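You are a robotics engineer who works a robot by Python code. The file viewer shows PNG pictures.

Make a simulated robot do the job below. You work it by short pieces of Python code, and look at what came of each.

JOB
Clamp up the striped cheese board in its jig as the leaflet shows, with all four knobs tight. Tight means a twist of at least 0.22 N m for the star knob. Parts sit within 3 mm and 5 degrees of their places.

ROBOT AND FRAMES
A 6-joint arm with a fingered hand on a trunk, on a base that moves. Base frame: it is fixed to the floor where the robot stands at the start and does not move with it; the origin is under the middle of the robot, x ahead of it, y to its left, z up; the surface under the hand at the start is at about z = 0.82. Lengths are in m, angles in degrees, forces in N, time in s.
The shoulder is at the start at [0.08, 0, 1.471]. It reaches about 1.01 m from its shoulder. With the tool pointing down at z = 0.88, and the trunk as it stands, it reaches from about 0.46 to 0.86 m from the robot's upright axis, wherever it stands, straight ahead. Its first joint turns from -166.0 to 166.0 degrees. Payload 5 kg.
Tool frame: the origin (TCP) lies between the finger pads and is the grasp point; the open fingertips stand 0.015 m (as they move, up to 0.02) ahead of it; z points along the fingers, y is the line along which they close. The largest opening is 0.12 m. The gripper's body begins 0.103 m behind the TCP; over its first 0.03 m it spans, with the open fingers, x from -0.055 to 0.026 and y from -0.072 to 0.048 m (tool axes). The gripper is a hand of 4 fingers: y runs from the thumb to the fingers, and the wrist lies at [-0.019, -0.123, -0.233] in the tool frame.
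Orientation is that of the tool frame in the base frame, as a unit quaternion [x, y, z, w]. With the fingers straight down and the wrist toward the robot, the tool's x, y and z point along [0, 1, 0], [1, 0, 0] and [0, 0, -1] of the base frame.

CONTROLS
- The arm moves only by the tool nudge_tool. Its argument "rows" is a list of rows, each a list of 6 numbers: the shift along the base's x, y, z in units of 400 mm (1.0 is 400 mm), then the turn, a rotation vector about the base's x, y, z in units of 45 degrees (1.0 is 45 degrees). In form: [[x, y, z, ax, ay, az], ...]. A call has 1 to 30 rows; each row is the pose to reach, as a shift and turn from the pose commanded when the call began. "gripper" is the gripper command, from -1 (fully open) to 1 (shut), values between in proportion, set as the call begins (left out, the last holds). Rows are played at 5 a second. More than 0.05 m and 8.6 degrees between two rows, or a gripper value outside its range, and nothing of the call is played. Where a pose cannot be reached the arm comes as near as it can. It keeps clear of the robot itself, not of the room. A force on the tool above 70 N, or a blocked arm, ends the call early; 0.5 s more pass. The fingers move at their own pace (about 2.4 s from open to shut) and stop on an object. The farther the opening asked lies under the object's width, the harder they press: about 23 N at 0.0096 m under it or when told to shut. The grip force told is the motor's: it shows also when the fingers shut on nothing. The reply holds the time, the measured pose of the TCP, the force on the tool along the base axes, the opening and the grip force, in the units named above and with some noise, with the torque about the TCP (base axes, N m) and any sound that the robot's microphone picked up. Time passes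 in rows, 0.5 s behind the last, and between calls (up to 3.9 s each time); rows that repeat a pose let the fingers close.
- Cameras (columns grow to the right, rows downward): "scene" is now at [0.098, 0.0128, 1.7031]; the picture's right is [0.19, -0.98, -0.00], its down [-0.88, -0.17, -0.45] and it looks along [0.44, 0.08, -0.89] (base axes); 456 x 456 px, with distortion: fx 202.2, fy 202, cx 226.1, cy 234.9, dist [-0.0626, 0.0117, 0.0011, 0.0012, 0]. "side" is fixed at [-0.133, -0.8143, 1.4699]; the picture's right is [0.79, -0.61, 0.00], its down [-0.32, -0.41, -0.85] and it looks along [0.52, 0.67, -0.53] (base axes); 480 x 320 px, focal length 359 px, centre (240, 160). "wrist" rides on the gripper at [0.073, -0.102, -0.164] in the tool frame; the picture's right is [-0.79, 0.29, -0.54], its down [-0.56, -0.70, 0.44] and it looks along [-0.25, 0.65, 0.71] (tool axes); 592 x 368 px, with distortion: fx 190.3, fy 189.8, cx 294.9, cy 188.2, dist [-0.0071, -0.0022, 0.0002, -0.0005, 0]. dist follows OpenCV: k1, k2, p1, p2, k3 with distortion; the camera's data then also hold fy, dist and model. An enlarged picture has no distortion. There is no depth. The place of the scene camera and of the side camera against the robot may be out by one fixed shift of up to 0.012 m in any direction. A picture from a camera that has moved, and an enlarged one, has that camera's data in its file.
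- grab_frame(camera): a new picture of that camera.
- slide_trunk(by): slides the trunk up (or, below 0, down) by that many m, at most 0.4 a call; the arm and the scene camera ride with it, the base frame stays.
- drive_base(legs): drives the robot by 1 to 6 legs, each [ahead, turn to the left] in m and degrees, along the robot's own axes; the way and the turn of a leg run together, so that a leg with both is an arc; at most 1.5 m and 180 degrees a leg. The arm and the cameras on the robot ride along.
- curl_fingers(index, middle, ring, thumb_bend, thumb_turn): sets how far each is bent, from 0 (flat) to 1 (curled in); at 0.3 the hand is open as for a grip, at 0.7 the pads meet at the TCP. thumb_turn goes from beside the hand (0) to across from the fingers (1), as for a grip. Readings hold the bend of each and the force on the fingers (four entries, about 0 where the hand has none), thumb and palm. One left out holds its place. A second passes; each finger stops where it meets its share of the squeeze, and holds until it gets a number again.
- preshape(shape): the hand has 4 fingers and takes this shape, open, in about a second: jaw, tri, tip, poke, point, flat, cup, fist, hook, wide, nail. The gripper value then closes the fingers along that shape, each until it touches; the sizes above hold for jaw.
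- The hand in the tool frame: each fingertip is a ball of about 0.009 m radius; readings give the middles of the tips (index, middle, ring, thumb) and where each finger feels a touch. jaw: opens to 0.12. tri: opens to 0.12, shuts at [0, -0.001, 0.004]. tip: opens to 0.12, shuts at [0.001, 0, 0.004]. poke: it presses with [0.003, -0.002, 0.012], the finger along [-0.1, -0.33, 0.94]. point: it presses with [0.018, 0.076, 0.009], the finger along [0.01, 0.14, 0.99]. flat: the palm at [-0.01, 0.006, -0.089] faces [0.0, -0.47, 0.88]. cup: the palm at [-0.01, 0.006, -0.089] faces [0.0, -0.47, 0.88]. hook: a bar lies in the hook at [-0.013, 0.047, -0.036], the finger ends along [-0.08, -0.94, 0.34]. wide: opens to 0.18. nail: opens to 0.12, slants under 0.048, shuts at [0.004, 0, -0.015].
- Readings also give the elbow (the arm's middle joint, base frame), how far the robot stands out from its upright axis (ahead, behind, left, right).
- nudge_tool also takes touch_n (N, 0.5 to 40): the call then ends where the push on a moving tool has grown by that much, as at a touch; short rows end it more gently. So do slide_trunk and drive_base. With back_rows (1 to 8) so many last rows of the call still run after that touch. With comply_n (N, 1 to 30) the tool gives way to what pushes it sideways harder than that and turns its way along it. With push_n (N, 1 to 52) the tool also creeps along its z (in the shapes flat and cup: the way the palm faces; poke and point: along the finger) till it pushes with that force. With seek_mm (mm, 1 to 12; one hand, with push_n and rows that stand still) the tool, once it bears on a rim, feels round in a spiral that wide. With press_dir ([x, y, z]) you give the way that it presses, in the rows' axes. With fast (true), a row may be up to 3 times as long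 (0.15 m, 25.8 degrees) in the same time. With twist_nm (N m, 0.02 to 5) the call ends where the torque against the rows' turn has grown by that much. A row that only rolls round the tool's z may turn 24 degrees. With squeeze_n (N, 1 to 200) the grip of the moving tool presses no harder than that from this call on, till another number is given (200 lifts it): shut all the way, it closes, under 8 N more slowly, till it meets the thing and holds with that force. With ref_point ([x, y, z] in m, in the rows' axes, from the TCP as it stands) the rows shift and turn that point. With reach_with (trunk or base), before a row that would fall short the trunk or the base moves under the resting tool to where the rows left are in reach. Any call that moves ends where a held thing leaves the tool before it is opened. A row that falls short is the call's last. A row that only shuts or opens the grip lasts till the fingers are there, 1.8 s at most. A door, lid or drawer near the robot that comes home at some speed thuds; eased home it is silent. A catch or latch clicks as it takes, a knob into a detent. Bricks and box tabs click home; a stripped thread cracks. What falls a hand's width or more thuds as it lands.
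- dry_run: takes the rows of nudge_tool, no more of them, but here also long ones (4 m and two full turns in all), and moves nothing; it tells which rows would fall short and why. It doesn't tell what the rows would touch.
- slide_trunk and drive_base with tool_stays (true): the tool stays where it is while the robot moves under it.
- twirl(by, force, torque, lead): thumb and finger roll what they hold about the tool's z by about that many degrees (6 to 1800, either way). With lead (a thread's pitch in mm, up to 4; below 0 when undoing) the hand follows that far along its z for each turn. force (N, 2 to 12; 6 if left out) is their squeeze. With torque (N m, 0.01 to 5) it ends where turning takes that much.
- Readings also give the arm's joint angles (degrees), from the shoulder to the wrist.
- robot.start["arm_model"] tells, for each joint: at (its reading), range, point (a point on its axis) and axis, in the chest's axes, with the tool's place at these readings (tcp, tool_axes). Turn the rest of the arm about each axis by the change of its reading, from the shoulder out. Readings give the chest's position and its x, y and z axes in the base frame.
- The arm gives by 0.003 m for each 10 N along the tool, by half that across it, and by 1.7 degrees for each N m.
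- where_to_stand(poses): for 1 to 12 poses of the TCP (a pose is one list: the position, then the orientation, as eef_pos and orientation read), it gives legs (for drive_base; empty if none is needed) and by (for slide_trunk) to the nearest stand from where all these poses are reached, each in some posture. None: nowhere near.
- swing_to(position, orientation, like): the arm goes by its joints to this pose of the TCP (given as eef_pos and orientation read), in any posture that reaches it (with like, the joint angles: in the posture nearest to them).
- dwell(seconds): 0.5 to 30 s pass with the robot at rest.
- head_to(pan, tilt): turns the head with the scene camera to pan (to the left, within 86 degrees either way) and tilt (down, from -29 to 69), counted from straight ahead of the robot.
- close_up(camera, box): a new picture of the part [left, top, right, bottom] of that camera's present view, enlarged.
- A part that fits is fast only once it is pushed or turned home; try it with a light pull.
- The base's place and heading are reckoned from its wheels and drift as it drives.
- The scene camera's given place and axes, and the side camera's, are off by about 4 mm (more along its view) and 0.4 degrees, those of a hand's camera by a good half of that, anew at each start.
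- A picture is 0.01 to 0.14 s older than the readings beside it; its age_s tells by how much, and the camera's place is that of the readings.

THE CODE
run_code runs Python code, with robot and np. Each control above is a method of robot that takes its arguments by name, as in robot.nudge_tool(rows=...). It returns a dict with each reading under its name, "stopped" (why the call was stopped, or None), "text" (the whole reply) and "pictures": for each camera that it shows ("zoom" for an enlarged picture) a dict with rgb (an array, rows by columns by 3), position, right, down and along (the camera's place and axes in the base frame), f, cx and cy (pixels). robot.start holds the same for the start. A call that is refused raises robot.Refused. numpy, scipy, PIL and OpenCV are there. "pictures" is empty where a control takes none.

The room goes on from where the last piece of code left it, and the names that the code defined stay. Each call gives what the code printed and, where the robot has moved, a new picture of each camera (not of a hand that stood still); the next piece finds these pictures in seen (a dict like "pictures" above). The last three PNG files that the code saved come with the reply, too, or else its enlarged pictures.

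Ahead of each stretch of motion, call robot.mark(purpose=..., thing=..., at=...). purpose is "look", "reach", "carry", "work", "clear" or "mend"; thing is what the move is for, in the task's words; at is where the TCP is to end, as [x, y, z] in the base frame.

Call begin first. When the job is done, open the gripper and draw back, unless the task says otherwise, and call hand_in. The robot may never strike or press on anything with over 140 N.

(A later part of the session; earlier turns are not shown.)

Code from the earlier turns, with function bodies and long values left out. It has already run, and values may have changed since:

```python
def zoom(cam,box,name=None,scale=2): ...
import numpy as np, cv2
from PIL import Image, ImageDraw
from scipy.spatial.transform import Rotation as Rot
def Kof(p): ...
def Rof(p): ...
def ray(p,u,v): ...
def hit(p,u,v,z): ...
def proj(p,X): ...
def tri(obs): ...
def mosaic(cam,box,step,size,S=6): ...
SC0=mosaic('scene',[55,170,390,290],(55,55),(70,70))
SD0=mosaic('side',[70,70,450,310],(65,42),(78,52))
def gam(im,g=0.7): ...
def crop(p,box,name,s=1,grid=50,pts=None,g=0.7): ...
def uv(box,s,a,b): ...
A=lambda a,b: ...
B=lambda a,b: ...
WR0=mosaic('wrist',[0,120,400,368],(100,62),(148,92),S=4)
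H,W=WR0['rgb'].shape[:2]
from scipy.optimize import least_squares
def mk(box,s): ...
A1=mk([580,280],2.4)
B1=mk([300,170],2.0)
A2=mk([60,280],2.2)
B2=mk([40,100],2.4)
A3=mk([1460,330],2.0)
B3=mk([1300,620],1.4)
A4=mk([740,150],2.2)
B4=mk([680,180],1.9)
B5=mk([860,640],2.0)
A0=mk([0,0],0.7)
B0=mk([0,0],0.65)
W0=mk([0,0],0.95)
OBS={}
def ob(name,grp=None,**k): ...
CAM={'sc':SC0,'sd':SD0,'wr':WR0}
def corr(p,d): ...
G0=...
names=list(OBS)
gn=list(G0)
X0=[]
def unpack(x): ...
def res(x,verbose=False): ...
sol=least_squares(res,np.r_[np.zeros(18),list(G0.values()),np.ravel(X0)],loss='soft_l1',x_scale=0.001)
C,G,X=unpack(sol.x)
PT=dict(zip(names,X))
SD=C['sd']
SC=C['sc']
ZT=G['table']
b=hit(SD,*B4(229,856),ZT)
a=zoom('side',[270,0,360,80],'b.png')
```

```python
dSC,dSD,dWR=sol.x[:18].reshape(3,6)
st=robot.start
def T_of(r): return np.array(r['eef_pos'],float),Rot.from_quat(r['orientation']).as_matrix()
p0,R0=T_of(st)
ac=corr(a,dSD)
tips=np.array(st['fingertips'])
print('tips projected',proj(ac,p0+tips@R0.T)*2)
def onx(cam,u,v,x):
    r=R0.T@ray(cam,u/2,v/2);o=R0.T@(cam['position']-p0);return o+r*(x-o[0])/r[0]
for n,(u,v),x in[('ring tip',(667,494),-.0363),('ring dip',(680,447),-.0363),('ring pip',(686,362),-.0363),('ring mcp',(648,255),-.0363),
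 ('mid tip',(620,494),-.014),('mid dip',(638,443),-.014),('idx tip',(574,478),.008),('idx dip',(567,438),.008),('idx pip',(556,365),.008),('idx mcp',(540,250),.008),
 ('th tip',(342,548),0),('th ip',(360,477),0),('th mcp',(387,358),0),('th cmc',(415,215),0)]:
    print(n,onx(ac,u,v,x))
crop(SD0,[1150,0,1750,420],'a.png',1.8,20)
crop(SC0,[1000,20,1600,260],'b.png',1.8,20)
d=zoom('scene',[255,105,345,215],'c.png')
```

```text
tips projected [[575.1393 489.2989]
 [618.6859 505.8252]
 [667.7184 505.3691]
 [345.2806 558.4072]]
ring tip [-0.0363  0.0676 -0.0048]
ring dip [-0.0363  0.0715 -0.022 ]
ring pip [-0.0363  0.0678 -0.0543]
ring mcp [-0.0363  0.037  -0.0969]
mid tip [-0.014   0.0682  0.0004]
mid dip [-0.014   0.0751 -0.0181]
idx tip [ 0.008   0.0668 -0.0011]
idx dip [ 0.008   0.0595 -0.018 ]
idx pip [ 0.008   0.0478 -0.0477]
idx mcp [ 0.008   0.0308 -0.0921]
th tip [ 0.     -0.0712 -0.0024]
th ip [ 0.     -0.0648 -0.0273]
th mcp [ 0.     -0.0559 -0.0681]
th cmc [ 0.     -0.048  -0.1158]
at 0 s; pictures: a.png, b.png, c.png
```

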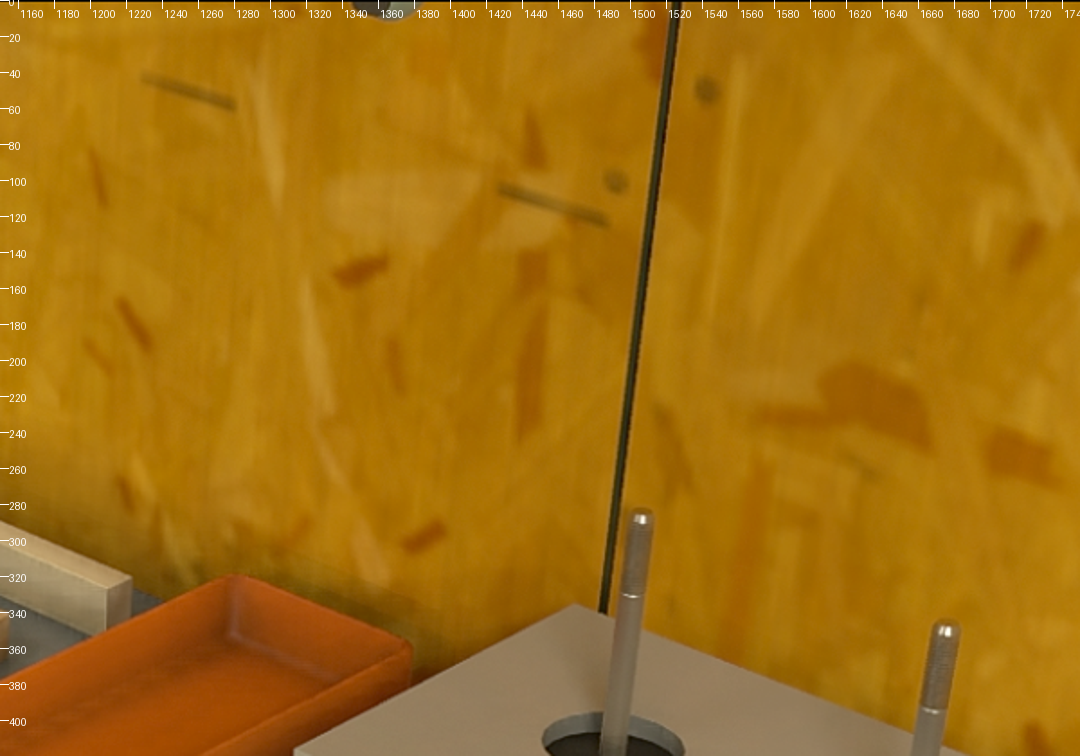

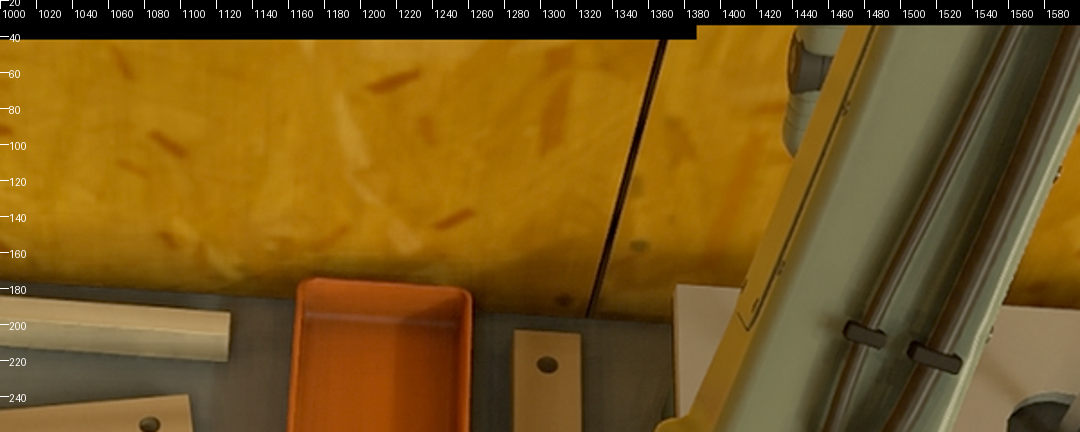

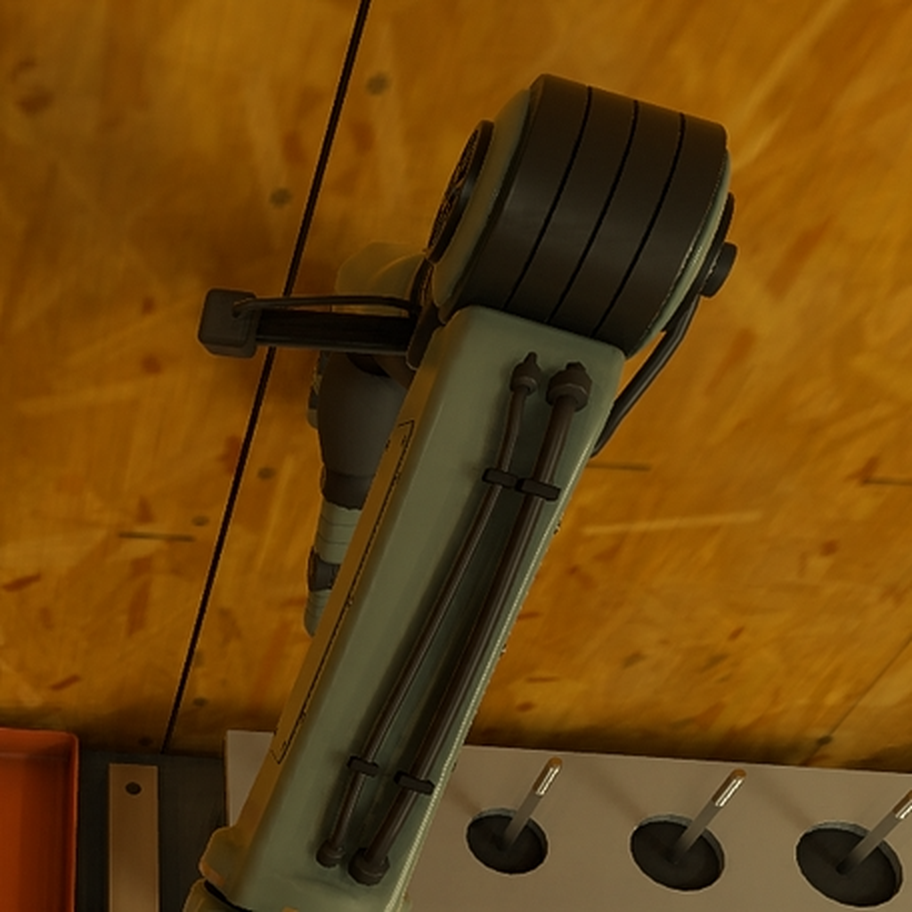

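```python
WR=C['wr']
Ba=mk([1150,0],1.8);Aa=mk([1000,20],1.8)
print(tri([(SD,*Ba(361,270)),(SC,*Aa(394,82)),(WR,*W0(797,213))]))
print(tri([(SD,*Ba(424,537)),(SC,*Aa(454,218)),(WR,*W0(829,325))]))
print(tri([(SD,*Ba(615,181)),(WR,*W0(1025,261))]),tri([(SD,*Ba(707,90)),(WR,*W0(1115,255))]))
print(tri([(SD,*Ba(134,324)),(SC,*Aa(168,144))]))
am=st['arm_model'];AT=np.radians(am['at']);AX=np.array(am['axis']);PO=np.array(am['point']);RNG=np.radians(am['range'])
JI=[0,1,3,4,5,6]
def fk(q,chest=(0,0,1.471),hd=0.):
    R=np.eye(3);t=np.zeros(3);pts=[]
    for j in JI:
        pts.append(R@PO[j]+t)
        Rj=Rot.from_rotvec(AX[j]/np.linalg.norm(AX[j])*(q[j]-AT[j])).as_matrix()
        t=t+R@(PO[j]-Rj@PO[j]);R=R@Rj
    H=Rot.from_euler('z',hd,degrees=True).as_matrix();c=np.array(chest)
    return H@(R@np.array(am['tcp'])+t)+c,H@R@np.array(am['tool_axes']).T,np.array(pts)@H.T+c
def RT(psi,th=0,ph=0):
    # psi: heading of tool y; th: fingers lean toward +y; ph: lean toward tool +x
    y=np.array([np.cos(np.radians(psi)),np.sin(np.radians(psi)),0]);z=np.array([0,0,-1.]);x=np.cross(y,z)
    return np.stack([x,y,z],1)@Rot.from_euler('x',-th,degrees=True).as_matrix()@Rot.from_euler('y',ph,degrees=True).as_matrix()
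def ik(p,R,q0=None,chest=(0,0,1.471),hd=0.):
    q0=AT.copy() if q0 is None else np.array(q0)
    def f(x):
        q=np.zeros(7);q[JI]=x;a,b,_=fk(q,chest,hd)
        return np.r_[a-p,0.2*Rot.from_matrix(b@R.T).as_rotvec()]
    s=least_squares(f,np.clip(q0[JI],RNG[JI,0]+1e-3,RNG[JI,1]-1e-3),bounds=(RNG[JI,0],RNG[JI,1]),max_nfev=60)
    q=np.zeros(7);q[JI]=s.x
    return q,np.linalg.norm(s.fun)
print(RT(0),RT(0,20))
POSES={'D1':([.456,-.266,.843],17),'D2':([.424,-.5,.843],5.5),'R1':([.539,-.4225,.843],5.6),'R2':([.594,-.573,.843],-87),'R2b':([.594,-.573,.843],93),
'M4':([.70,.208,.843],5),'M1':([.406,.585,.843],95),'M2':([.374,.542,.843],98),'M3':([.406,.462,.843],96),'P':([.379,.76,.843],97),
'jigfar':([.49,.31,.861],5.7),'jignear':([.345,.295,.861],5.7),'wedge':([.3556,.034,.86],18),'wedge-':([.3556,.034,.86],-72),'wedge+':([.3556,.034,.86],108),
'wedgeJ-':([.345,.295,.88],-84),'wedgeJ+':([.345,.295,.88],96),'C1':([.652,.253,.84],16),'C2':([.59,-.065,.84],96),'cL+':([.416,.371,.89],96),'cR+':([.43,.236,.89],96),'cR-':([.43,.236,.89],-84),'cL-':([.416,.371,.89],-84),
'w1-':([.346,.137,.845],-84),'w1+':([.346,.137,.845],96),'w2+':([.416,.145,.845],96),'w2-':([.416,.145,.845],-84),'w4+':([.555,.159,.845],96),'sNR0':([.31,.224,.92],0),'sNR-':([.31,.224,.92],-50),'sNL':([.296,.359,.92],20),'K1':([.339,.695,.84],60),'K4':([.609,-.482,.84],-40)}
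for n,(p,psi) in POSES.items():
    q,e=ik(np.array(p),RT(psi));pts=fk(q)[2]
    print(n.ljust(8),np.degrees(q).round(0),round(e,4),'elbow',pts[2].round(2),'wr r',np.hypot(*pts[4][:2]).round(3))
```

```text
(array([0.7948, 0.0459, 0.975 ]), array([0.0002, 0.0005, 0.0004]))
(array([0.7974, 0.0103, 0.8879]), array([0.001 , 0.001 , 0.0019]))
(array([ 0.804 , -0.0508,  1.0323]), array([0., 0.])) (array([ 0.8073, -0.0792,  1.0686]), array([0.0004, 0.0004]))
(array([0.7846, 0.1452, 0.9265]), array([0.0001, 0.0001]))
[[ 0.  1.  0.]
 [ 1.  0.  0.]
 [ 0.  0. -1.]] [[ 0.      0.9397  0.342 ]
 [ 1.      0.      0.    ]
 [ 0.      0.342  -0.9397]]
D1       [ 51.   5.   0.  93.  34. -83. -67.] 0.0 elbow [ 0.13 -0.06  1.07] wr r 0.47
D2       [ 67.  31.   0.  55.  36. -76. -79.] 0.0 elbow [ 0.17 -0.22  1.14] wr r 0.612
R1       [ 53.  29.   0.  58.  33. -69. -66.] 0.0 elbow [ 0.22 -0.18  1.13] wr r 0.617
R2       [ 43.  53.   0.  12. -38. -40.  68.] 0.0176 elbow [ 0.33 -0.24  1.26] wr r 0.701
R2b      [  52.   58.    0.   12.   20.  -73. -151.] 0.1324 elbow [ 0.31 -0.29  1.29] wr r 0.726
M4       [-20.  22.   0.  69. -11. -55.  18.] 0.0 elbow [0.26 0.06 1.11] wr r 0.606
M1       [-52.  32.   0.  52.  28. -59. -52.] 0.0 elbow [0.23 0.2  1.15] wr r 0.637
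M2       [-52.  23.   0.  67.  28. -66. -52.] 0.0 elbow [0.2  0.15 1.11] wr r 0.589
M3       [-44.  17.   0.  77.  30. -72. -56.] 0.0 elbow [0.19 0.11 1.09] wr r 0.556
P        [-64.  54.   0.  12.  33. -29. -55.] 0.056 elbow [0.24 0.32 1.26] wr r 0.684
jigfar   [-44.   3.   0.  98. -23. -72.  40.] 0.0 elbow [0.12 0.04 1.07] wr r 0.463
jignear  [-61. -11.   0. 113. -30. -80.  55.] 0.0 elbow [ 0.06 -0.04  1.06] wr r 0.346
wedge    [  8. -31.   0. 126.  17. -62. -29.] 0.0 elbow [-0.09  0.02  1.1 ] wr r 0.246
wedge-   [ -33.  -16.    0.  117.  -37. -108.   96.] 0.0 elbow [ 0.01 -0.04  1.07] wr r 0.332
wedge+   [  13.   -7.    0.  108.   35. -115. -109.] 0.0099 elbow [0.07 0.   1.06] wr r 0.409
wedgeJ-  [ -61.    6.    0.   94.  -27. -115.  133.] 0.0586 elbow [0.12 0.07 1.07] wr r 0.467
wedgeJ+  [-30.  -5.   0. 110.  33. -88. -62.] 0.0 elbow [0.09 0.   1.06] wr r 0.416
C1       [-24.  18.   0.  75.  -5. -56.   9.] 0.0 elbow [0.23 0.06 1.09] wr r 0.575
C2       [  19.   30.    0.   55.   34. -101. -113.] 0.0 elbow [ 0.3  -0.08  1.14] wr r 0.649
cL+      [-34.  10.   0.  95.  32. -86. -59.] 0.0 elbow [0.17 0.06 1.08] wr r 0.514
cR+      [-17.   3.   0. 103.  37. -96. -72.] 0.0 elbow [0.14 0.02 1.07] wr r 0.476
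cR-      [ -48.    9.    0.   93.  -33. -115.  118.] 0.0389 elbow [0.15 0.08 1.08] wr r 0.5
cL-      [ -58.   31.    0.   58.  -26. -115.  135.] 0.0326 elbow [0.21 0.21 1.14] wr r 0.63
w1-      [ -47.   -8.    0.  106.  -31. -115.  120.] 0.022 elbow [ 0.07 -0.01  1.06] wr r 0.383
w1+      [ -3. -11.   0. 110.  37. -99. -87.] 0.0 elbow [ 0.04 -0.    1.06] wr r 0.379
w2+      [ -4.  -2.   0. 101.  37. -98. -86.] 0.0 elbow [0.11 0.   1.06] wr r 0.449
w2-      [ -41.    2.    0.   96.  -34. -115.  114.] 0.0084 elbow [0.12 0.03 1.07] wr r 0.459
w4+      [ -4.  19.   0.  74.  37. -94. -89.] 0.0 elbow [0.25 0.01 1.1 ] wr r 0.588
sNR0     [-62. -20.   0. 130. -32. -90.  57.] 0.0 elbow [ 0.03 -0.09  1.08] wr r 0.277
sNR-     [ -65.   -9.    0.  119.  -38. -115.   98.] 0.0248 elbow [ 0.07 -0.02  1.06] wr r 0.348
sNL      [-70.  -7.   0. 119. -28. -87.  46.] 0.0 elbow [ 0.08 -0.01  1.06] wr r 0.352
K1       [-70.  41.   0.  36.  -9. -41.  15.] 0.0 elbow [0.18 0.28 1.19] wr r 0.649
K4       [ 45.  35.   0.  48.   4. -45.  -7.] 0.0 elbow [ 0.27 -0.18  1.16] wr r 0.653
at 0 s; pictures: none, as the robot has not moved
```

```python
def row(p,R,pc,Rc):
    return list(np.r_[(np.array(p)-pc)/0.4,Rot.from_matrix(R@Rc.T).as_rotvec()/np.radians(45)])
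for n,(p,psi) in POSES.items():
    R=RT(psi)
    r=robot.dry_run(rows=[row(np.array(p)+[0,0,.08],R,p0,R0),row(p,R,p0,R0)])
    print(n,r['text'].replace('\n',' | '))
print(r.keys())
g=robot.grab_frame(camera='side');print(g.keys(),g['text'])
```

```text
ith reach_with the robot looks for a place from which the rows are in reach) | fingertips at the last pose, as now bent (base frame): [[0.582, -0.504, 0.839], [0.604, -0.502, 0.838], [0.626, -0.501, 0.843], [0.597, -0.641, 0.842]]
M4 every row is in reach | fingertips at the last pose, as now bent (base frame): [[0.767, 0.223, 0.839], [0.769, 0.201, 0.838], [0.771, 0.179, 0.843], [0.631, 0.203, 0.842]]
M1 every row is in reach | fingertips at the last pose, as now bent (base frame): [[0.392, 0.653, 0.839], [0.413, 0.656, 0.838], [0.435, 0.658, 0.843], [0.411, 0.517, 0.842]]
M2 every row is in reach | fingertips at the last pose, as now bent (base frame): [[0.356, 0.609, 0.839], [0.378, 0.613, 0.838], [0.4, 0.617, 0.843], [0.383, 0.475, 0.842]]
M3 every row is in reach | fingertips at the last pose, as now bent (base frame): [[0.39, 0.53, 0.839], [0.412, 0.533, 0.838], [0.434, 0.536, 0.843], [0.413, 0.395, 0.842]]
P would fall short: row 1, 2 (row 1: the arm is stretched; short by 0.046 m and 5.0 degrees; the last pose is in reach with the trunk moved by -0.2 m; with reach_with the robot looks for a place from which the rows are in reach) | fingertips at the last pose, as now bent (base frame): [[0.362, 0.828, 0.839], [0.384, 0.831, 0.838], [0.406, 0.834, 0.843], [0.387, 0.693, 0.842]]
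jigfar every row is in reach | fingertips at the last pose, as now bent (base frame): [[0.556, 0.326, 0.857], [0.56, 0.304, 0.856], [0.562, 0.282, 0.861], [0.421, 0.304, 0.86]]
jignear every row is in reach | fingertips at the last pose, as now bent (base frame): [[0.411, 0.311, 0.857], [0.415, 0.289, 0.856], [0.417, 0.267, 0.861], [0.276, 0.289, 0.86]]
wedge would fall short: row 1, 2 (row 1: the arm would meet the robot's body; short by 0.083 m and 4.0 degrees; no clear posture reaches the last pose from here; it does with the base 0.1 m ahead and 0.0 to the left; it does with the tool turned by [-9.0, 29.0, 0.0] degrees about the base axes; with reach_with the robot looks for a place from which the rows are in reach) | fingertips at the last pose, as now bent (base frame): [[0.417, 0.064, 0.856], [0.425, 0.043, 0.855], [0.432, 0.022, 0.86], [0.289, 0.014, 0.859]]
wedge- would fall short: row 1 (row 1: joint 5 at its end (1 is at the shoulder); short by 0.024 m and 4.0 degrees; another posture of the arm reaches the last pose; with reach_with the robot looks for a place from which the rows are in reach) | fingertips at the last pose, as now bent (base frame): [[0.384, -0.027, 0.856], [0.363, -0.035, 0.855], [0.342, -0.042, 0.86], [0.334, 0.101, 0.859]]
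wedge+ would fall short: row 1, 2 (row 1: joint 5 at its end (1 is at the shoulder); short by 0.174 m and 45.0 degrees; the last pose is in reach with the trunk moved by 0.05 m; with reach_with the robot looks for a place from which the rows are in reach) | fingertips at the last pose, as now bent (base frame): [[0.326, 0.097, 0.856], [0.347, 0.105, 0.855], [0.368, 0.112, 0.86], [0.376, -0.03, 0.859]]
wedgeJ- would fall short: row 1, 2 (row 1: joint 5 at its end (1 is at the shoulder); short by 0.255 m and 38.0 degrees; no clear posture reaches the last pose from here; it does with the base -0.2 m ahead and 0.0 to the left; it does with the tool turned by [30.0, 3.0, 0.0] degrees about the base axes; with reach_with the robot looks for a place from which the rows are in reach) | fingertips at the last pose, as now bent (base frame): [[0.36, 0.229, 0.876], [0.338, 0.226, 0.875], [0.316, 0.224, 0.88], [0.337, 0.365, 0.879]]
wedgeJ+ every row is in reach | fingertips at the last pose, as now bent (base frame): [[0.329, 0.363, 0.876], [0.351, 0.366, 0.875], [0.373, 0.369, 0.88], [0.352, 0.228, 0.879]]
C1 every row is in reach | fingertips at the last pose, as now bent (base frame): [[0.715, 0.281, 0.836], [0.722, 0.26, 0.835], [0.728, 0.239, 0.84], [0.585, 0.235, 0.839]]
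C2 every row is in reach | fingertips at the last pose, as now bent (base frame): [[0.574, 0.003, 0.836], [0.596, 0.006, 0.835], [0.618, 0.009, 0.84], [0.597, -0.132, 0.839]]
cL+ every row is in reach | fingertips at the last pose, as now bent (base frame): [[0.4, 0.439, 0.886], [0.422, 0.442, 0.885], [0.444, 0.445, 0.89], [0.423, 0.304, 0.889]]
cR+ every row is in reach | fingertips at the last pose, as now bent (base frame): [[0.414, 0.304, 0.886], [0.436, 0.307, 0.885], [0.458, 0.31, 0.89], [0.437, 0.169, 0.889]]
cR- would fall short: row 1, 2 (row 1: joint 5 at its end (1 is at the shoulder); short by 0.177 m and 31.0 degrees; no clear posture reaches the last pose from here; it does with the tool turned by [30.0, 3.0, 0.0] degrees about the base axes; with reach_with the robot looks for a place from which the rows are in reach) | fingertips at the last pose, as now bent (base frame): [[0.445, 0.17, 0.886], [0.423, 0.167, 0.885], [0.401, 0.165, 0.89], [0.422, 0.306, 0.889]]
cL- would fall short: row 1, 2 (row 1: joint 5 at its end (1 is at the shoulder); short by 0.255 m and 37.0 degrees; the last pose is in reach with the trunk moved by 0.05 m; with reach_with the robot looks for a place from which the rows are in reach) | fingertips at the last pose, as now bent (base frame): [[0.431, 0.305, 0.886], [0.409, 0.302, 0.885], [0.387, 0.3, 0.89], [0.408, 0.441, 0.889]]
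w1- would fall short: row 1, 2 (row 1: joint 5 at its end (1 is at the shoulder); short by 0.142 m and 25.0 degrees; the last pose is in reach with the trunk moved by 0.05 m; with reach_with the robot looks for a place from which the rows are in reach) | fingertips at the last pose, as now bent (base frame): [[0.361, 0.071, 0.841], [0.339, 0.068, 0.84], [0.317, 0.066, 0.845], [0.338, 0.207, 0.844]]
w1+ every row is in reach | fingertips at the last pose, as now bent (base frame): [[0.33, 0.205, 0.841], [0.352, 0.208, 0.84], [0.374, 0.211, 0.845], [0.353, 0.07, 0.844]]
w2+ every row is in reach | fingertips at the last pose, as now bent (base frame): [[0.4, 0.213, 0.841], [0.422, 0.216, 0.84], [0.444, 0.219, 0.845], [0.423, 0.078, 0.844]]
w2- would fall short: row 1, 2 (row 1: joint 5 at its end (1 is at the shoulder); short by 0.109 m and 21.0 degrees; the last pose is in reach with the trunk moved by 0.05 m; with reach_with the robot looks for a place from which the rows are in reach) | fingertips at the last pose, as now bent (base frame): [[0.431, 0.079, 0.841], [0.409, 0.076, 0.84], [0.387, 0.074, 0.845], [0.408, 0.215, 0.844]]
w4+ every row is in reach | fingertips at the last pose, as now bent (base frame): [[0.539, 0.227, 0.841], [0.561, 0.23, 0.84], [0.583, 0.233, 0.845], [0.562, 0.092, 0.844]]
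sNR0 every row is in reach | fingertips at the last pose, as now bent (base frame): [[0.377, 0.233, 0.916], [0.378, 0.211, 0.915], [0.378, 0.189, 0.92], [0.24, 0.225, 0.919]]
sNR- would fall short: row 1, 2 (row 1: joint 5 at its end (1 is at the shoulder); short by 0.158 m and 15.0 degrees; no clear posture reaches the last pose from here; it does with the base -0.1 m ahead and 0.0 to the left; it does with the tool turned by [15.0, -1.0, 0.0] degrees about the base axes; with reach_with the robot looks for a place from which the rows are in reach) | fingertips at the last pose, as now bent (base frame): [[0.359, 0.178, 0.916], [0.343, 0.163, 0.915], [0.326, 0.149, 0.92], [0.265, 0.278, 0.919]]
sNL every row is in reach | fingertips at the last pose, as now bent (base frame): [[0.357, 0.391, 0.916], [0.365, 0.371, 0.915], [0.373, 0.35, 0.92], [0.231, 0.337, 0.919]]
K1 every row is in reach | fingertips at the last pose, as now bent (base frame): [[0.366, 0.759, 0.836], [0.385, 0.749, 0.835], [0.404, 0.738, 0.84], [0.304, 0.636, 0.839]]
K4 every row is in reach | fingertips at the last pose, as now bent (base frame): [[0.666, -0.518, 0.836], [0.652, -0.536, 0.835], [0.638, -0.553, 0.84], [0.556, -0.436, 0.839]]
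dict_keys(['stopped', 'text', 'every row is in reach', 'fingertips at the last pose, as now bent (base frame)', 'pictures'])
dict_keys(['stopped', 'text', 'taken', 'pictures']) taken
at 0 s; pictures: scene, wrist, side
```

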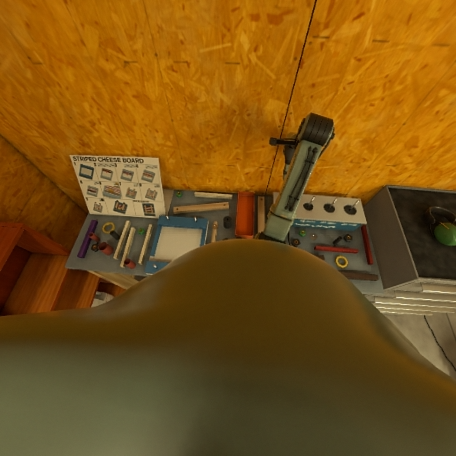

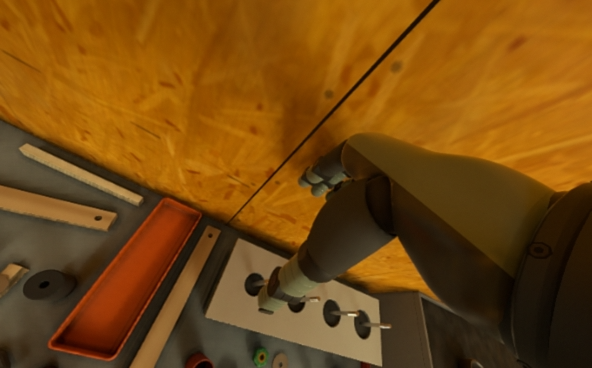

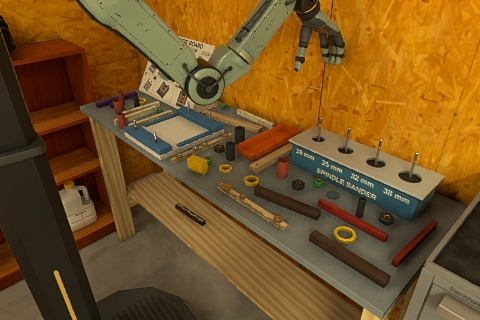

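```python
import time
for i in range(4):
    t0=time.time();w=robot.grab_frame(camera='wrist')['pictures']['wrist']
    print(w['position'],w['along'],w['right'],round(time.time()-t0,2))
w=zoom('wrist',[200,150,400,274]);print(w['position'],w['along'])
print(R0.T@(w['position']-p0), Rof(w)@R0)
# further obstacles
print('rail2',hit(SD,*B5(47,131),ZT),hit(SD,*B5(837,650),ZT),hit(SD,*B5(907,594),ZT+.003))
print('tray',[hit(SC,*A4(*a),ZT+.028) for a in[(938,55),(1150,68),(1135,640),(897,625)]],hit(SD,*B4(782,612),ZT+.028),hit(SD,*B4(782,693),ZT))
print('cabinet',tri([(SC,*A0(1614,500)),(SD,*B0(1405,752))]),hit(SC,*A0(1464,88),0.96))
print('leaflet top',hit(SC,*A0(686/1.,330),ZT))
```

```text
[ 0.6044 -0.0294  1.3035] [ 0.653  -0.2536 -0.7136] [ 0.2878 -0.7886  0.5435] 1.0
[ 0.6044 -0.0294  1.3035] [ 0.653  -0.2536 -0.7136] [ 0.2878 -0.7886  0.5435] 0.62
[ 0.6044 -0.0294  1.3035] [ 0.653  -0.2536 -0.7136] [ 0.2878 -0.7886  0.5435] 0.59
[ 0.6044 -0.0294  1.3035] [ 0.653  -0.2536 -0.7136] [ 0.2878 -0.7886  0.5435] 0.67
[ 0.6044 -0.0294  1.3035] [ 0.653  -0.2536 -0.7136]
[ 0.0737 -0.1032 -0.1647] [[-0.7878  0.2886 -0.5442]
 [-0.5608 -0.7012  0.4402]
 [-0.2546  0.652   0.7142]]
rail2 [ 0.3526 -0.0779  0.8263] [ 0.3769 -0.3373  0.8263] [ 0.3986 -0.3363  0.8293]
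tray [array([0.7763, 0.0788, 0.8543]), array([ 0.7852, -0.005 ,  0.8543]), array([ 0.532 , -0.0309,  0.8543]), array([0.5225, 0.053 , 0.8543])] [ 0.532  -0.0249  0.8543] [ 0.5325 -0.025   0.8263]
cabinet (array([ 0.4049, -0.6681,  0.9735]), array([0.0017, 0.0017])) [ 0.8701 -0.6326  0.96  ]
leaflet top [0.4793 0.1801 0.8263]
at 0 s; pictures: 133_zoom.png
```

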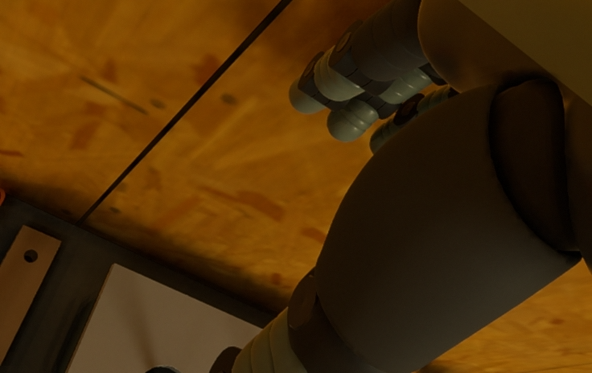

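```python
from scipy.spatial.transform import Slerp
class S_: pass
S=S_();S.p=np.array([0.7072,-0.1017,1.1395]);S.R=RT(0);S.r=st;S.log=[]
def gcmd(gap): return float(np.clip(1-gap/0.06,-1,1))
def path(wps,v=0.04,acc=0.014,rot=7.5,blend=0.03,vend=None,start=None):
    p_,R_=start if start is not None else (S.p,S.R)
    P=[np.array(p_)]+[np.array(w[0],float) for w in wps];Rs=[R_]
    for w in wps: Rs.append(w[1] if len(w)>1 and w[1] is not None else Rs[-1])
    k=v/np.radians(rot)
    L=np.array([max(np.linalg.norm(P[i+1]-P[i]),k*Rot.from_matrix(Rs[i+1]@Rs[i].T).magnitude(),1e-6) for i in range(len(wps))])
    s=np.r_[0,np.cumsum(L)];sl=Slerp(s,Rot.from_matrix(np.array(Rs)));P=np.array(P)
    def at(x):
        w=max(min(blend,x,s[-1]-x),0);xs=np.clip(x+np.linspace(-w,w,9),0,s[-1])
        return np.array([np.interp(xs,s,P[:,j]).mean() for j in range(3)]),sl(xs).mean().as_matrix()
    n=1
    while True:
        i=np.arange(1,n+1);st_=np.minimum(np.minimum(i*acc,(n+1-i)*(vend or acc)),v)
        if st_.sum()>=s[-1]-1e-9:break
        n+=1
    xs=np.minimum(np.cumsum(st_)*s[-1]/st_.sum(),s[-1])
    return [at(x) for x in xs]
def show(r):
    keys=['time','eef_pos','contact_force','wrist_torque','finger_gap','grasp_force','finger forces']
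    print(' '.join(f"{k}={r.get(k)}" for k in keys), 'STOP:'+str(r['stopped']) if r['stopped'] else '')
    known=set(st.keys())|{'taken'}
    ex={k:v for k,v in r.items() if k not in known}
    if ex: print('   extra',ex)
def play(poses,gap=None,quiet=False,**kw):
    r=None
    chunks=[poses[i:i+30] for i in range(0,len(poses),30)]
    for ch in chunks:
        rows=[[float(x) for x in row(p,R,S.p,S.R)] for p,R in ch]
        if gap is not None: kw['gripper']=gcmd(gap)
        r=robot.nudge_tool(rows=rows,**kw);S.r=r;S.log.append(r['text'])
        if r['stopped'] or any(k in kw for k in('push_n','comply_n')): S.p,S.R=T_of(r)
        else: S.p,S.R=ch[-1]
        if not quiet or r['stopped']: show(r)
        if r['stopped']: break
    return r
def dry(poses):
    out=[]
    n=len(poses);idx=sorted(set(np.linspace(0,n-1,min(n,30)).round().astype(int)))
    t=robot.dry_run(rows=[[float(x) for x in row(*poses[i],S.p,S.R)] for i in idx])['text'].split('\n')[0]
    return t
def go(wps,gap=None,check=True,pk={},**kw):
    ps=path(wps,**pk)
    if check:
        t=dry(ps)
        if 'every row' not in t: raise RuntimeError(t)
    return play(ps,gap,**kw)
def mark(purpose,thing,at): robot.mark(purpose=purpose,thing=thing,at=[round(float(x),4) for x in at])
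def strip_pose(n,keys):
    q=np.array([PT[n+'_'+k] for k in keys]);c=q.mean(0)
    d=np.linalg.svd(q[:,:2]-c[:2])[2][0]
    return c,np.degrees(np.arctan2(d[1],d[0]))
for n,ks in[('D1',['bl','br','fl','fr']),('D2',['bl','br','fl','fr']),('R1',['bl','br','fl','fr']),('M4',['bl','br','fl','fr'])]+[(n,['fl','fr','nl','nr']) for n in('R2','M1','M2','M3','P')]:
    print(n,strip_pose(n,ks))
c,a=strip_pose('D1',['bl','br','fl','fr']);psi=(a+90)%180
print(psi)
mark('reach','first dark strip',[c[0],c[1],ZT+.018])
r=go([([c[0],c[1],0.96],RT(psi)),([c[0],c[1],0.885],)],gap=0.05)
print(r['text'])
```

```text
D1 (array([ 0.4564, -0.2661,  0.8473]), np.float64(-72.66679401774037))
D2 (array([ 0.4239, -0.5   ,  0.8473]), np.float64(95.47136529380032))
R1 (array([ 0.539 , -0.4226,  0.8473]), np.float64(-84.49985925437399))
M4 (array([0.7401, 0.2078, 0.8473]), np.float64(-84.58675646526306))
R2 (array([ 0.5937, -0.5733,  0.8473]), np.float64(-176.91398596919166))
M1 (array([0.4064, 0.5854, 0.8473]), np.float64(-174.72410124038535))
M2 (array([0.3745, 0.5419, 0.8473]), np.float64(-172.05657371112255))
M3 (array([0.4057, 0.4618, 0.8473]), np.float64(-174.1847986884018))
P (array([0.3789, 0.7604, 0.8473]), np.float64(-172.77082997505843))
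17.333205982259628
time=3.0 eef_pos=[0.4567, -0.2651, 0.883] contact_force=[0.1, 0.8, -0.7] wrist_torque=[-0.02, -0.02, 0.0] finger_gap=0.0491 grasp_force=0.0 finger forces=[0.0, 0.1, 0.1, 0.0, 0.1, 0.1] 
   extra {"joints allow a turn about the tool's z of": [150.0, -50.0]}
time: 3.0
eef_pos: [0.4567, -0.2651, 0.883]
orientation: [0.593, 0.805, 0.0, 0.0]
contact_force: [0.1, 0.8, -0.7]
wrist_torque: [-0.02, -0.02, 0.0]
finger_gap: 0.0491
grasp_force: 0.0
shape: jaw
bend: [0.53, 0.53, 0.53, 0.54, 1.0]
finger forces: [0.0, 0.1, 0.1, 0.0, 0.1, 0.1]
fingertips: [[0.0081, 0.0347, 0.005], [-0.0146, 0.0341, 0.0046], [-0.0363, 0.0346, -0.0002], [-0.0007, -0.0357, 0.0038]]
joint angles: [50.4, 5.5, 0.0, 99.0, 33.7, -88.8, -63.6]
elbow: [0.1328, -0.0595, 1.0669]
joints allow a turn about the tool's z of: [150.0, -50.0]
trunk travel left (down, up): [-0.75, 0.09]
robot x, y, heading: [0.0015, -0.0003, 0.1]
stands out: [0.539, 0.296, 0.338, 0.381]
chest position: [-0.0007, 0.0007, 1.4721]
chest axes: [[1.0, 0.0, 0.0], [0.0, 1.0, 0.0002], [0.0, -0.0002, 1.0]]
head pan, tilt: [10.8, 63.1]
at 3 s; pictures: scene, wrist, side
```

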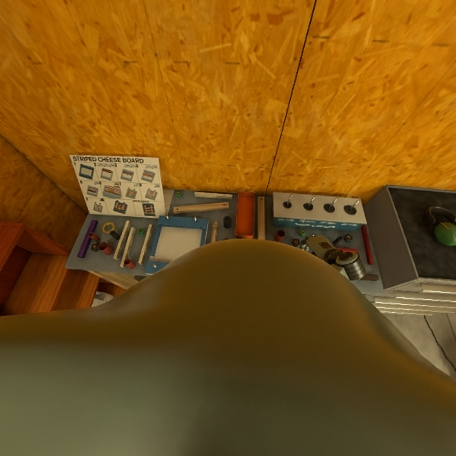

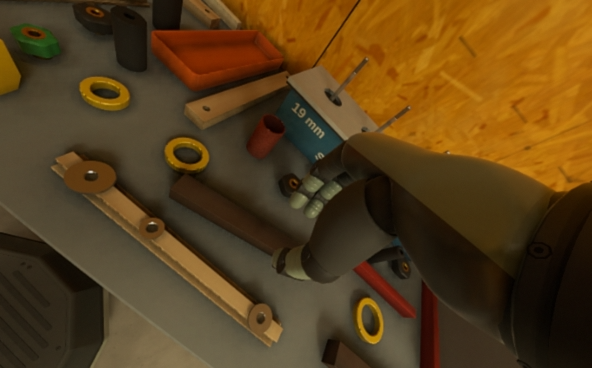

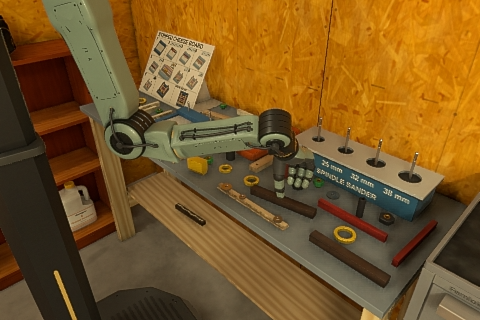

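```python
def wcorr(p,d):
    q=dict(p);Rc=Rof(p).T
    R=Rc@Rot.from_rotvec(d[3:]).as_matrix()
    q['position']=np.array(p['position'])+Rc@d[:3]
    q['right'],q['down'],q['along']=R.T
    return q
WV={}
WV[1]=mosaic('wrist',[0,0,480,368],(120,74),(148,92),S=3)
w=WV[1];print(w['rgb'].shape)
p,R=T_of(S.r);print(R.T@(w['position']-p),S.R.T@(w['position']-S.p)); print(Rof(w)@S.R)
Pall=np.array(list(PT.values()));vis=(Pall-w['position'])@w['along']>0.05
H,W=w['rgb'].shape[:2]
tp=p+np.array(S.r['fingertips'])@R.T
crop(w,[0,0,1500,H],'a.png',1.1,50,pts=np.r_[proj(w,Pall[vis]),proj(w,tp)],g=0.6)
a=corr(zoom('side',[250,140,340,220]),dSD)
crop(a,[0,0,480,320],'b.png',2.5,20,pts=proj(a,tp))
```

```text
(1175, 1599, 3)
[ 0.0731 -0.1009 -0.1652] [ 0.0741 -0.1001 -0.1632]
[[-0.7881  0.2899 -0.5432]
 [-0.5613 -0.7004  0.4408]
 [-0.2527  0.6522  0.7147]]
at 3 s; pictures: a.png, b.png
```

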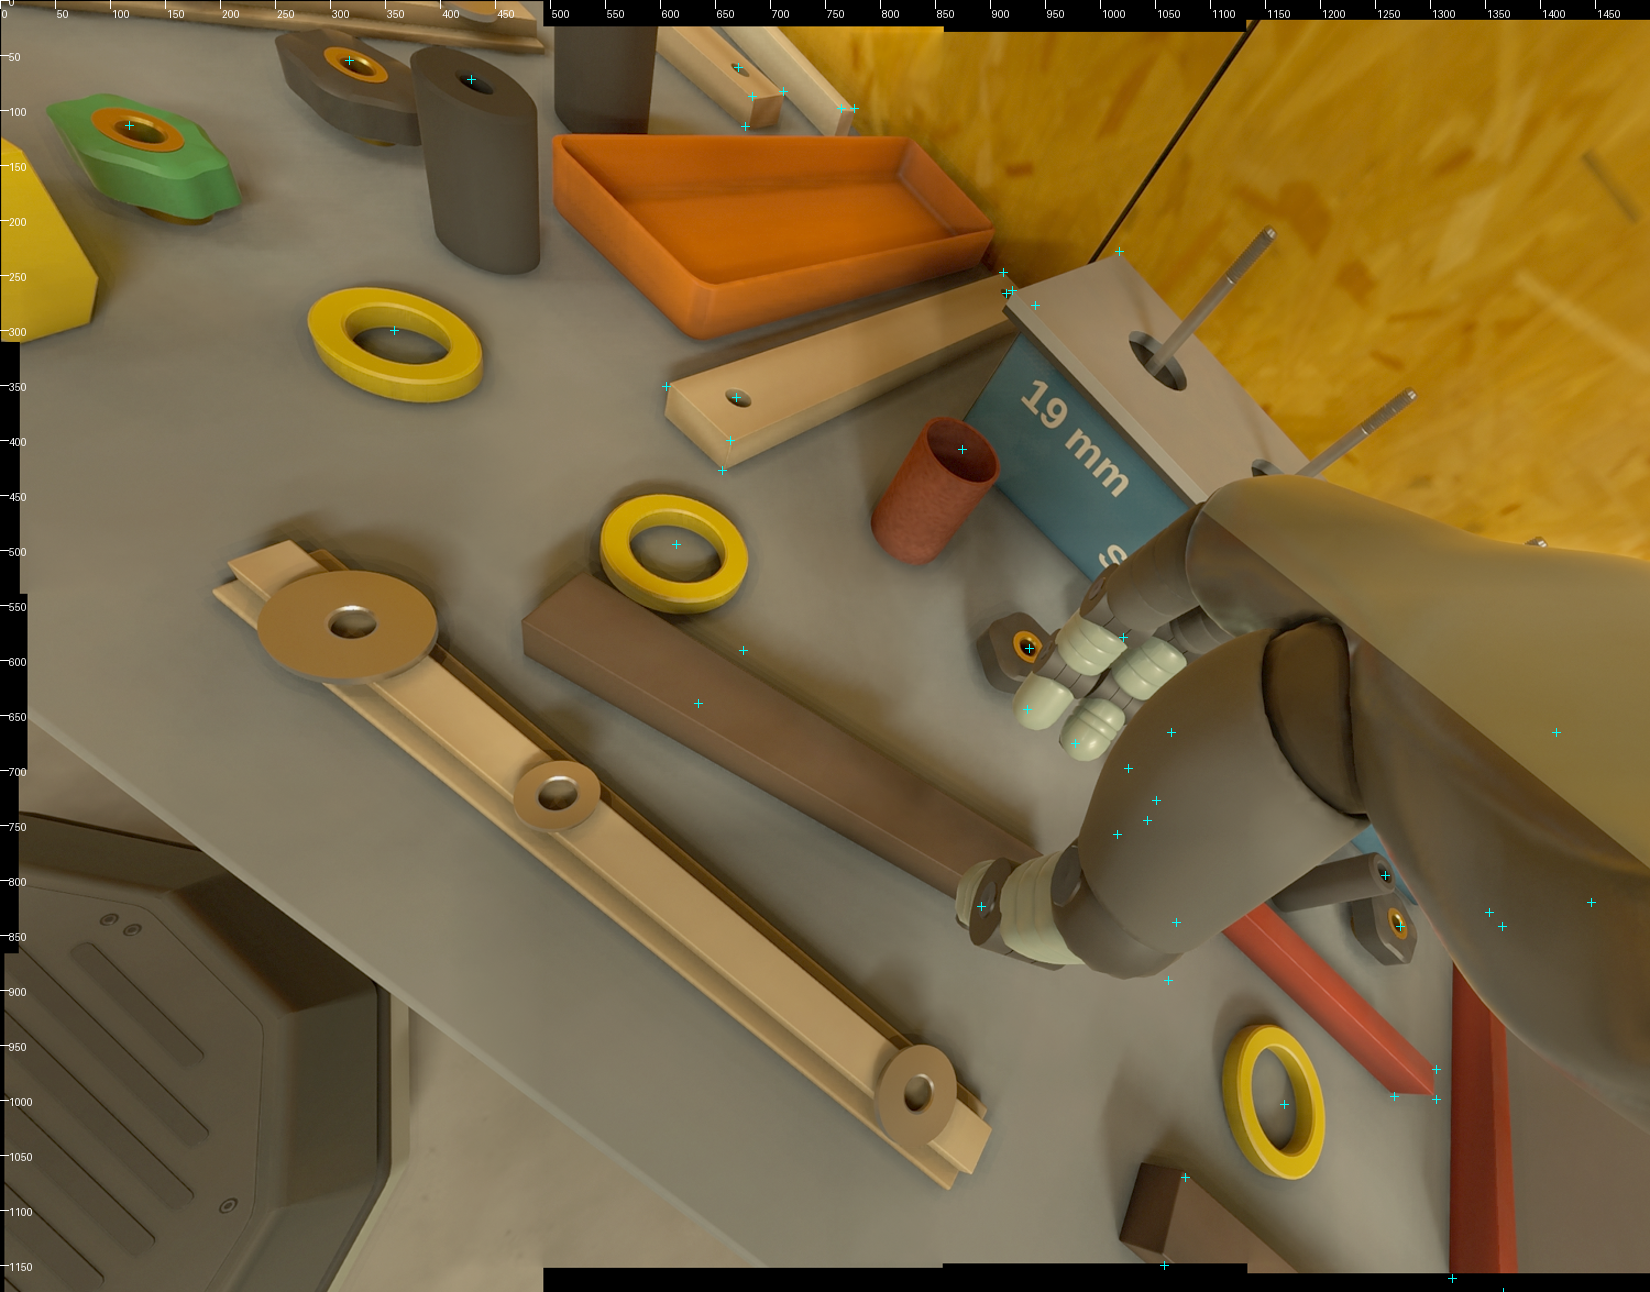

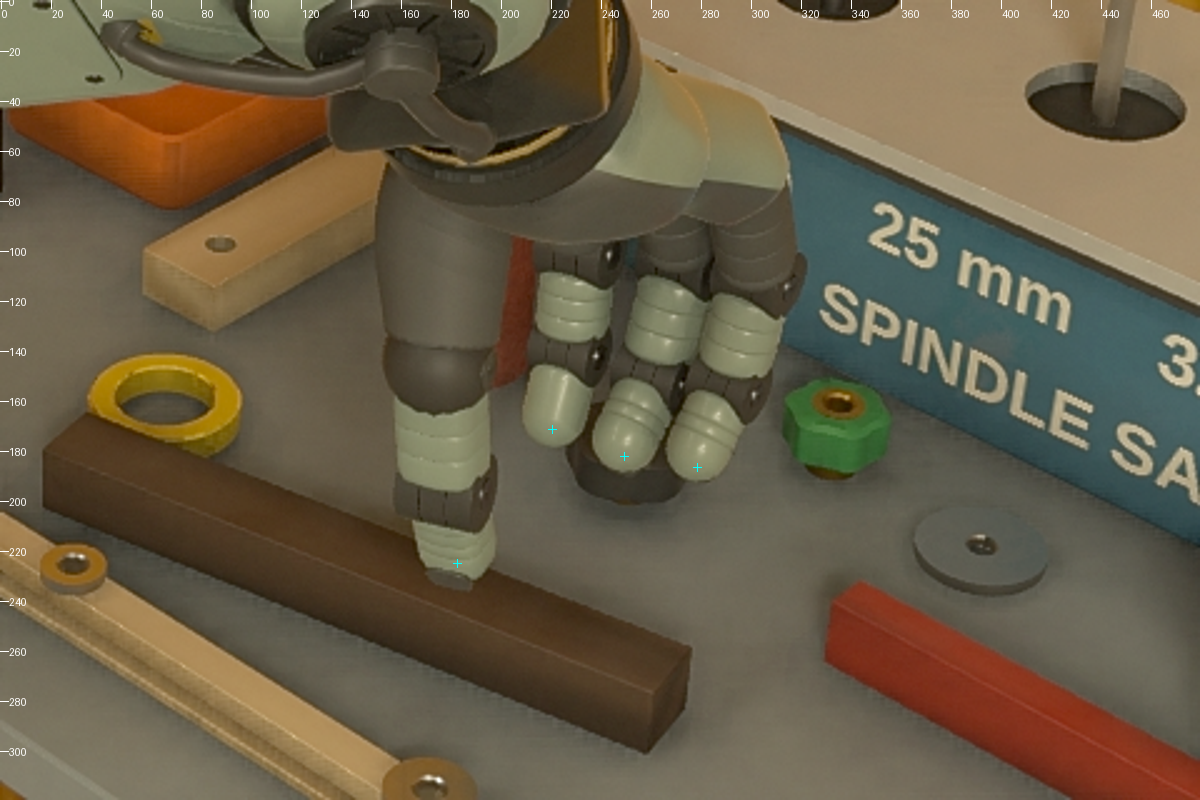

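```python
SD1=corr(mosaic('side',[70,70,450,310],(65,42),(78,52)),dSD)
print(SD1['cx'],SD['cx'],SD1['cy'],SD['cy'])
crop(SD,[1000,600,1600,1000],'a.png',1.5,50)
crop(SD1,[1000,600,1600,1000],'b.png',1.5,50)
d=np.abs(SD1['rgb'].astype(float)-SD['rgb']).mean(2)
Image.fromarray(np.clip(d*4,0,255).astype(np.uint8)).resize((1208,750)).save('c.png')
```

```text
1020.0343539414773 1020.0343539414773 539.9493645696713 539.9493645696713
at 3 s; pictures: a.png, b.png, c.png
```

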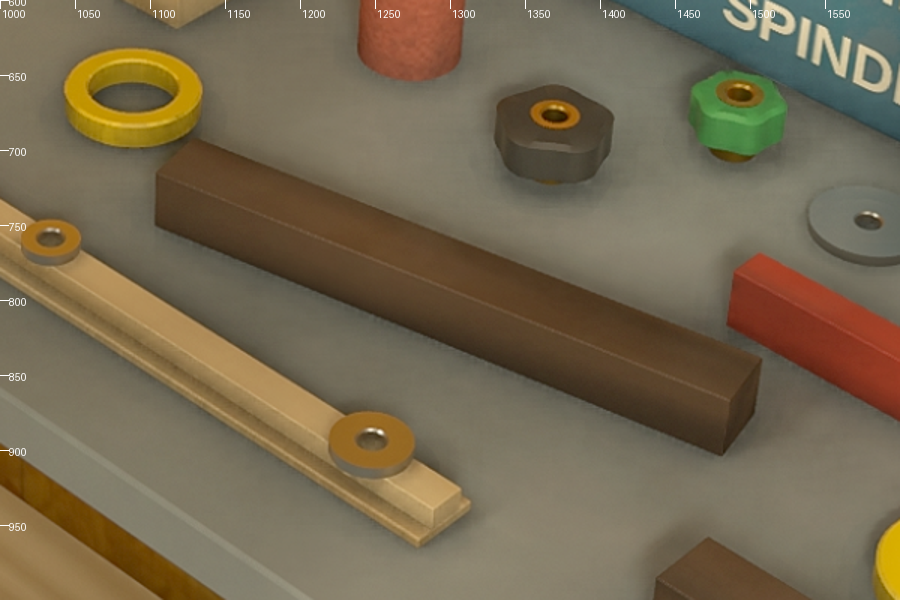

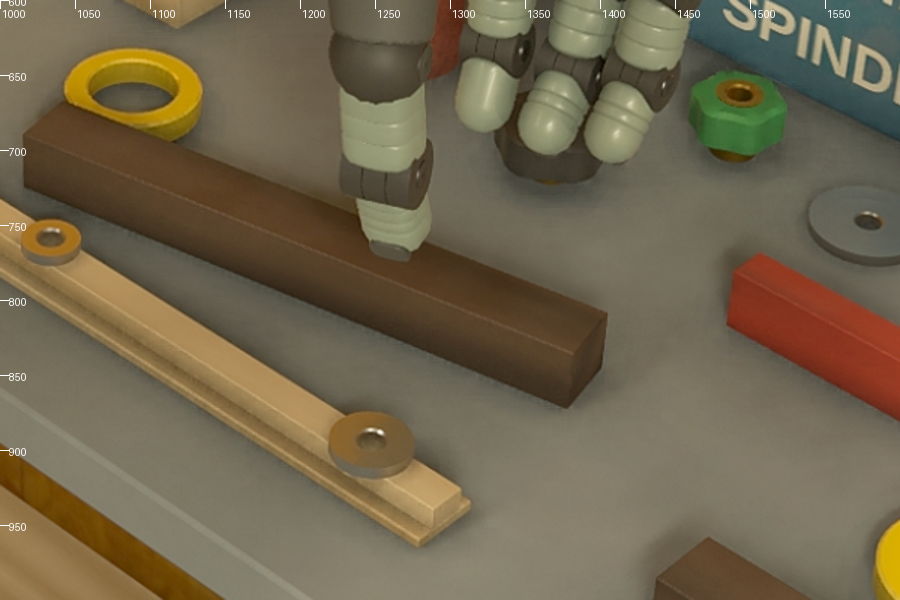

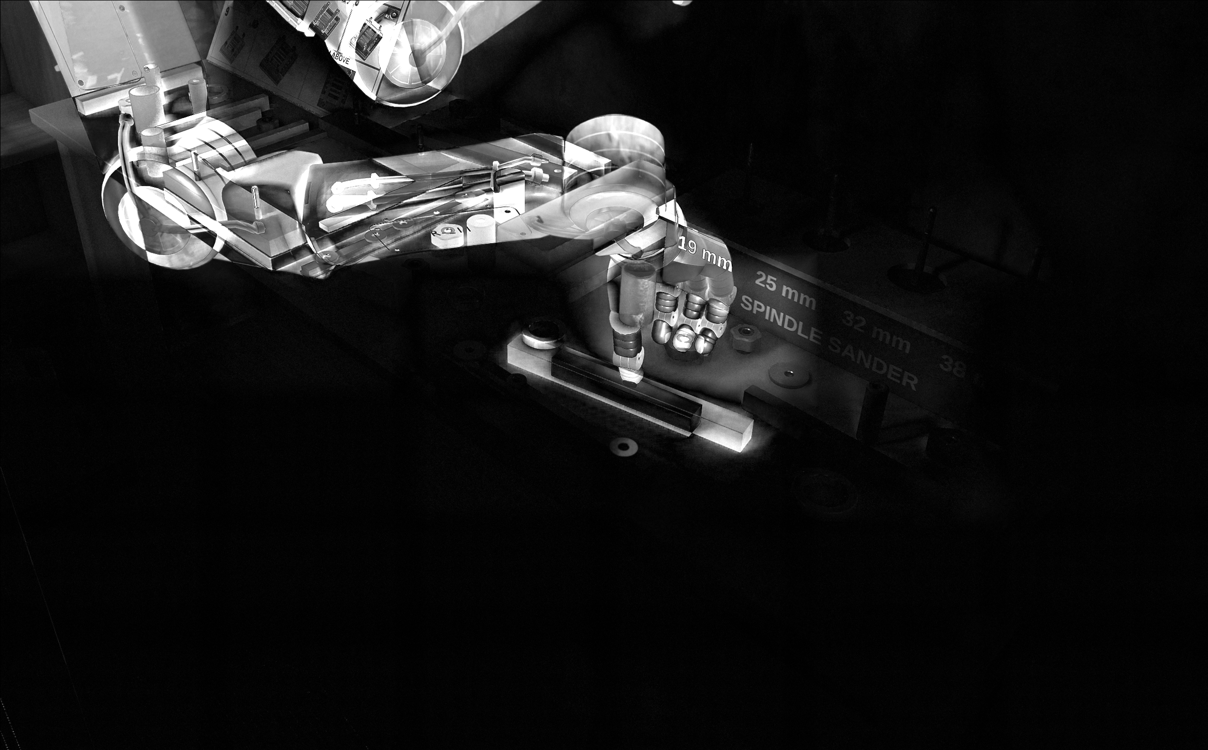

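```python
def zoom_at(cam,X,half,corrf=None):
    base=robot.grab_frame(camera=cam)['pictures'][cam]
    u,v=proj(base,X)[0];H,W=base['rgb'].shape[:2]
    hx=half*W/H
    u=np.clip(u,hx,W-hx);v=np.clip(v,half,H-half)
    return zoom(cam,[float(u-hx),float(v-half),float(u+hx),float(v+half)])
zt_w=zoom_at('wrist',tp[:2].mean(0),30)
zt_s=zoom_at('side',tp[[0,1,3]].mean(0),26)
crop(zt_w,[150,60,450,330],'a.png',3,20,pts=proj(zt_w,tp))
crop(zt_s,[130,50,430,270],'b.png',3.5,20,pts=proj(corr(zt_s,dSD),tp))
print(zt_w['f'],zt_s['f'])
```

```text
1166.1 2211.1
at 3 s; pictures: a.png, b.png
```

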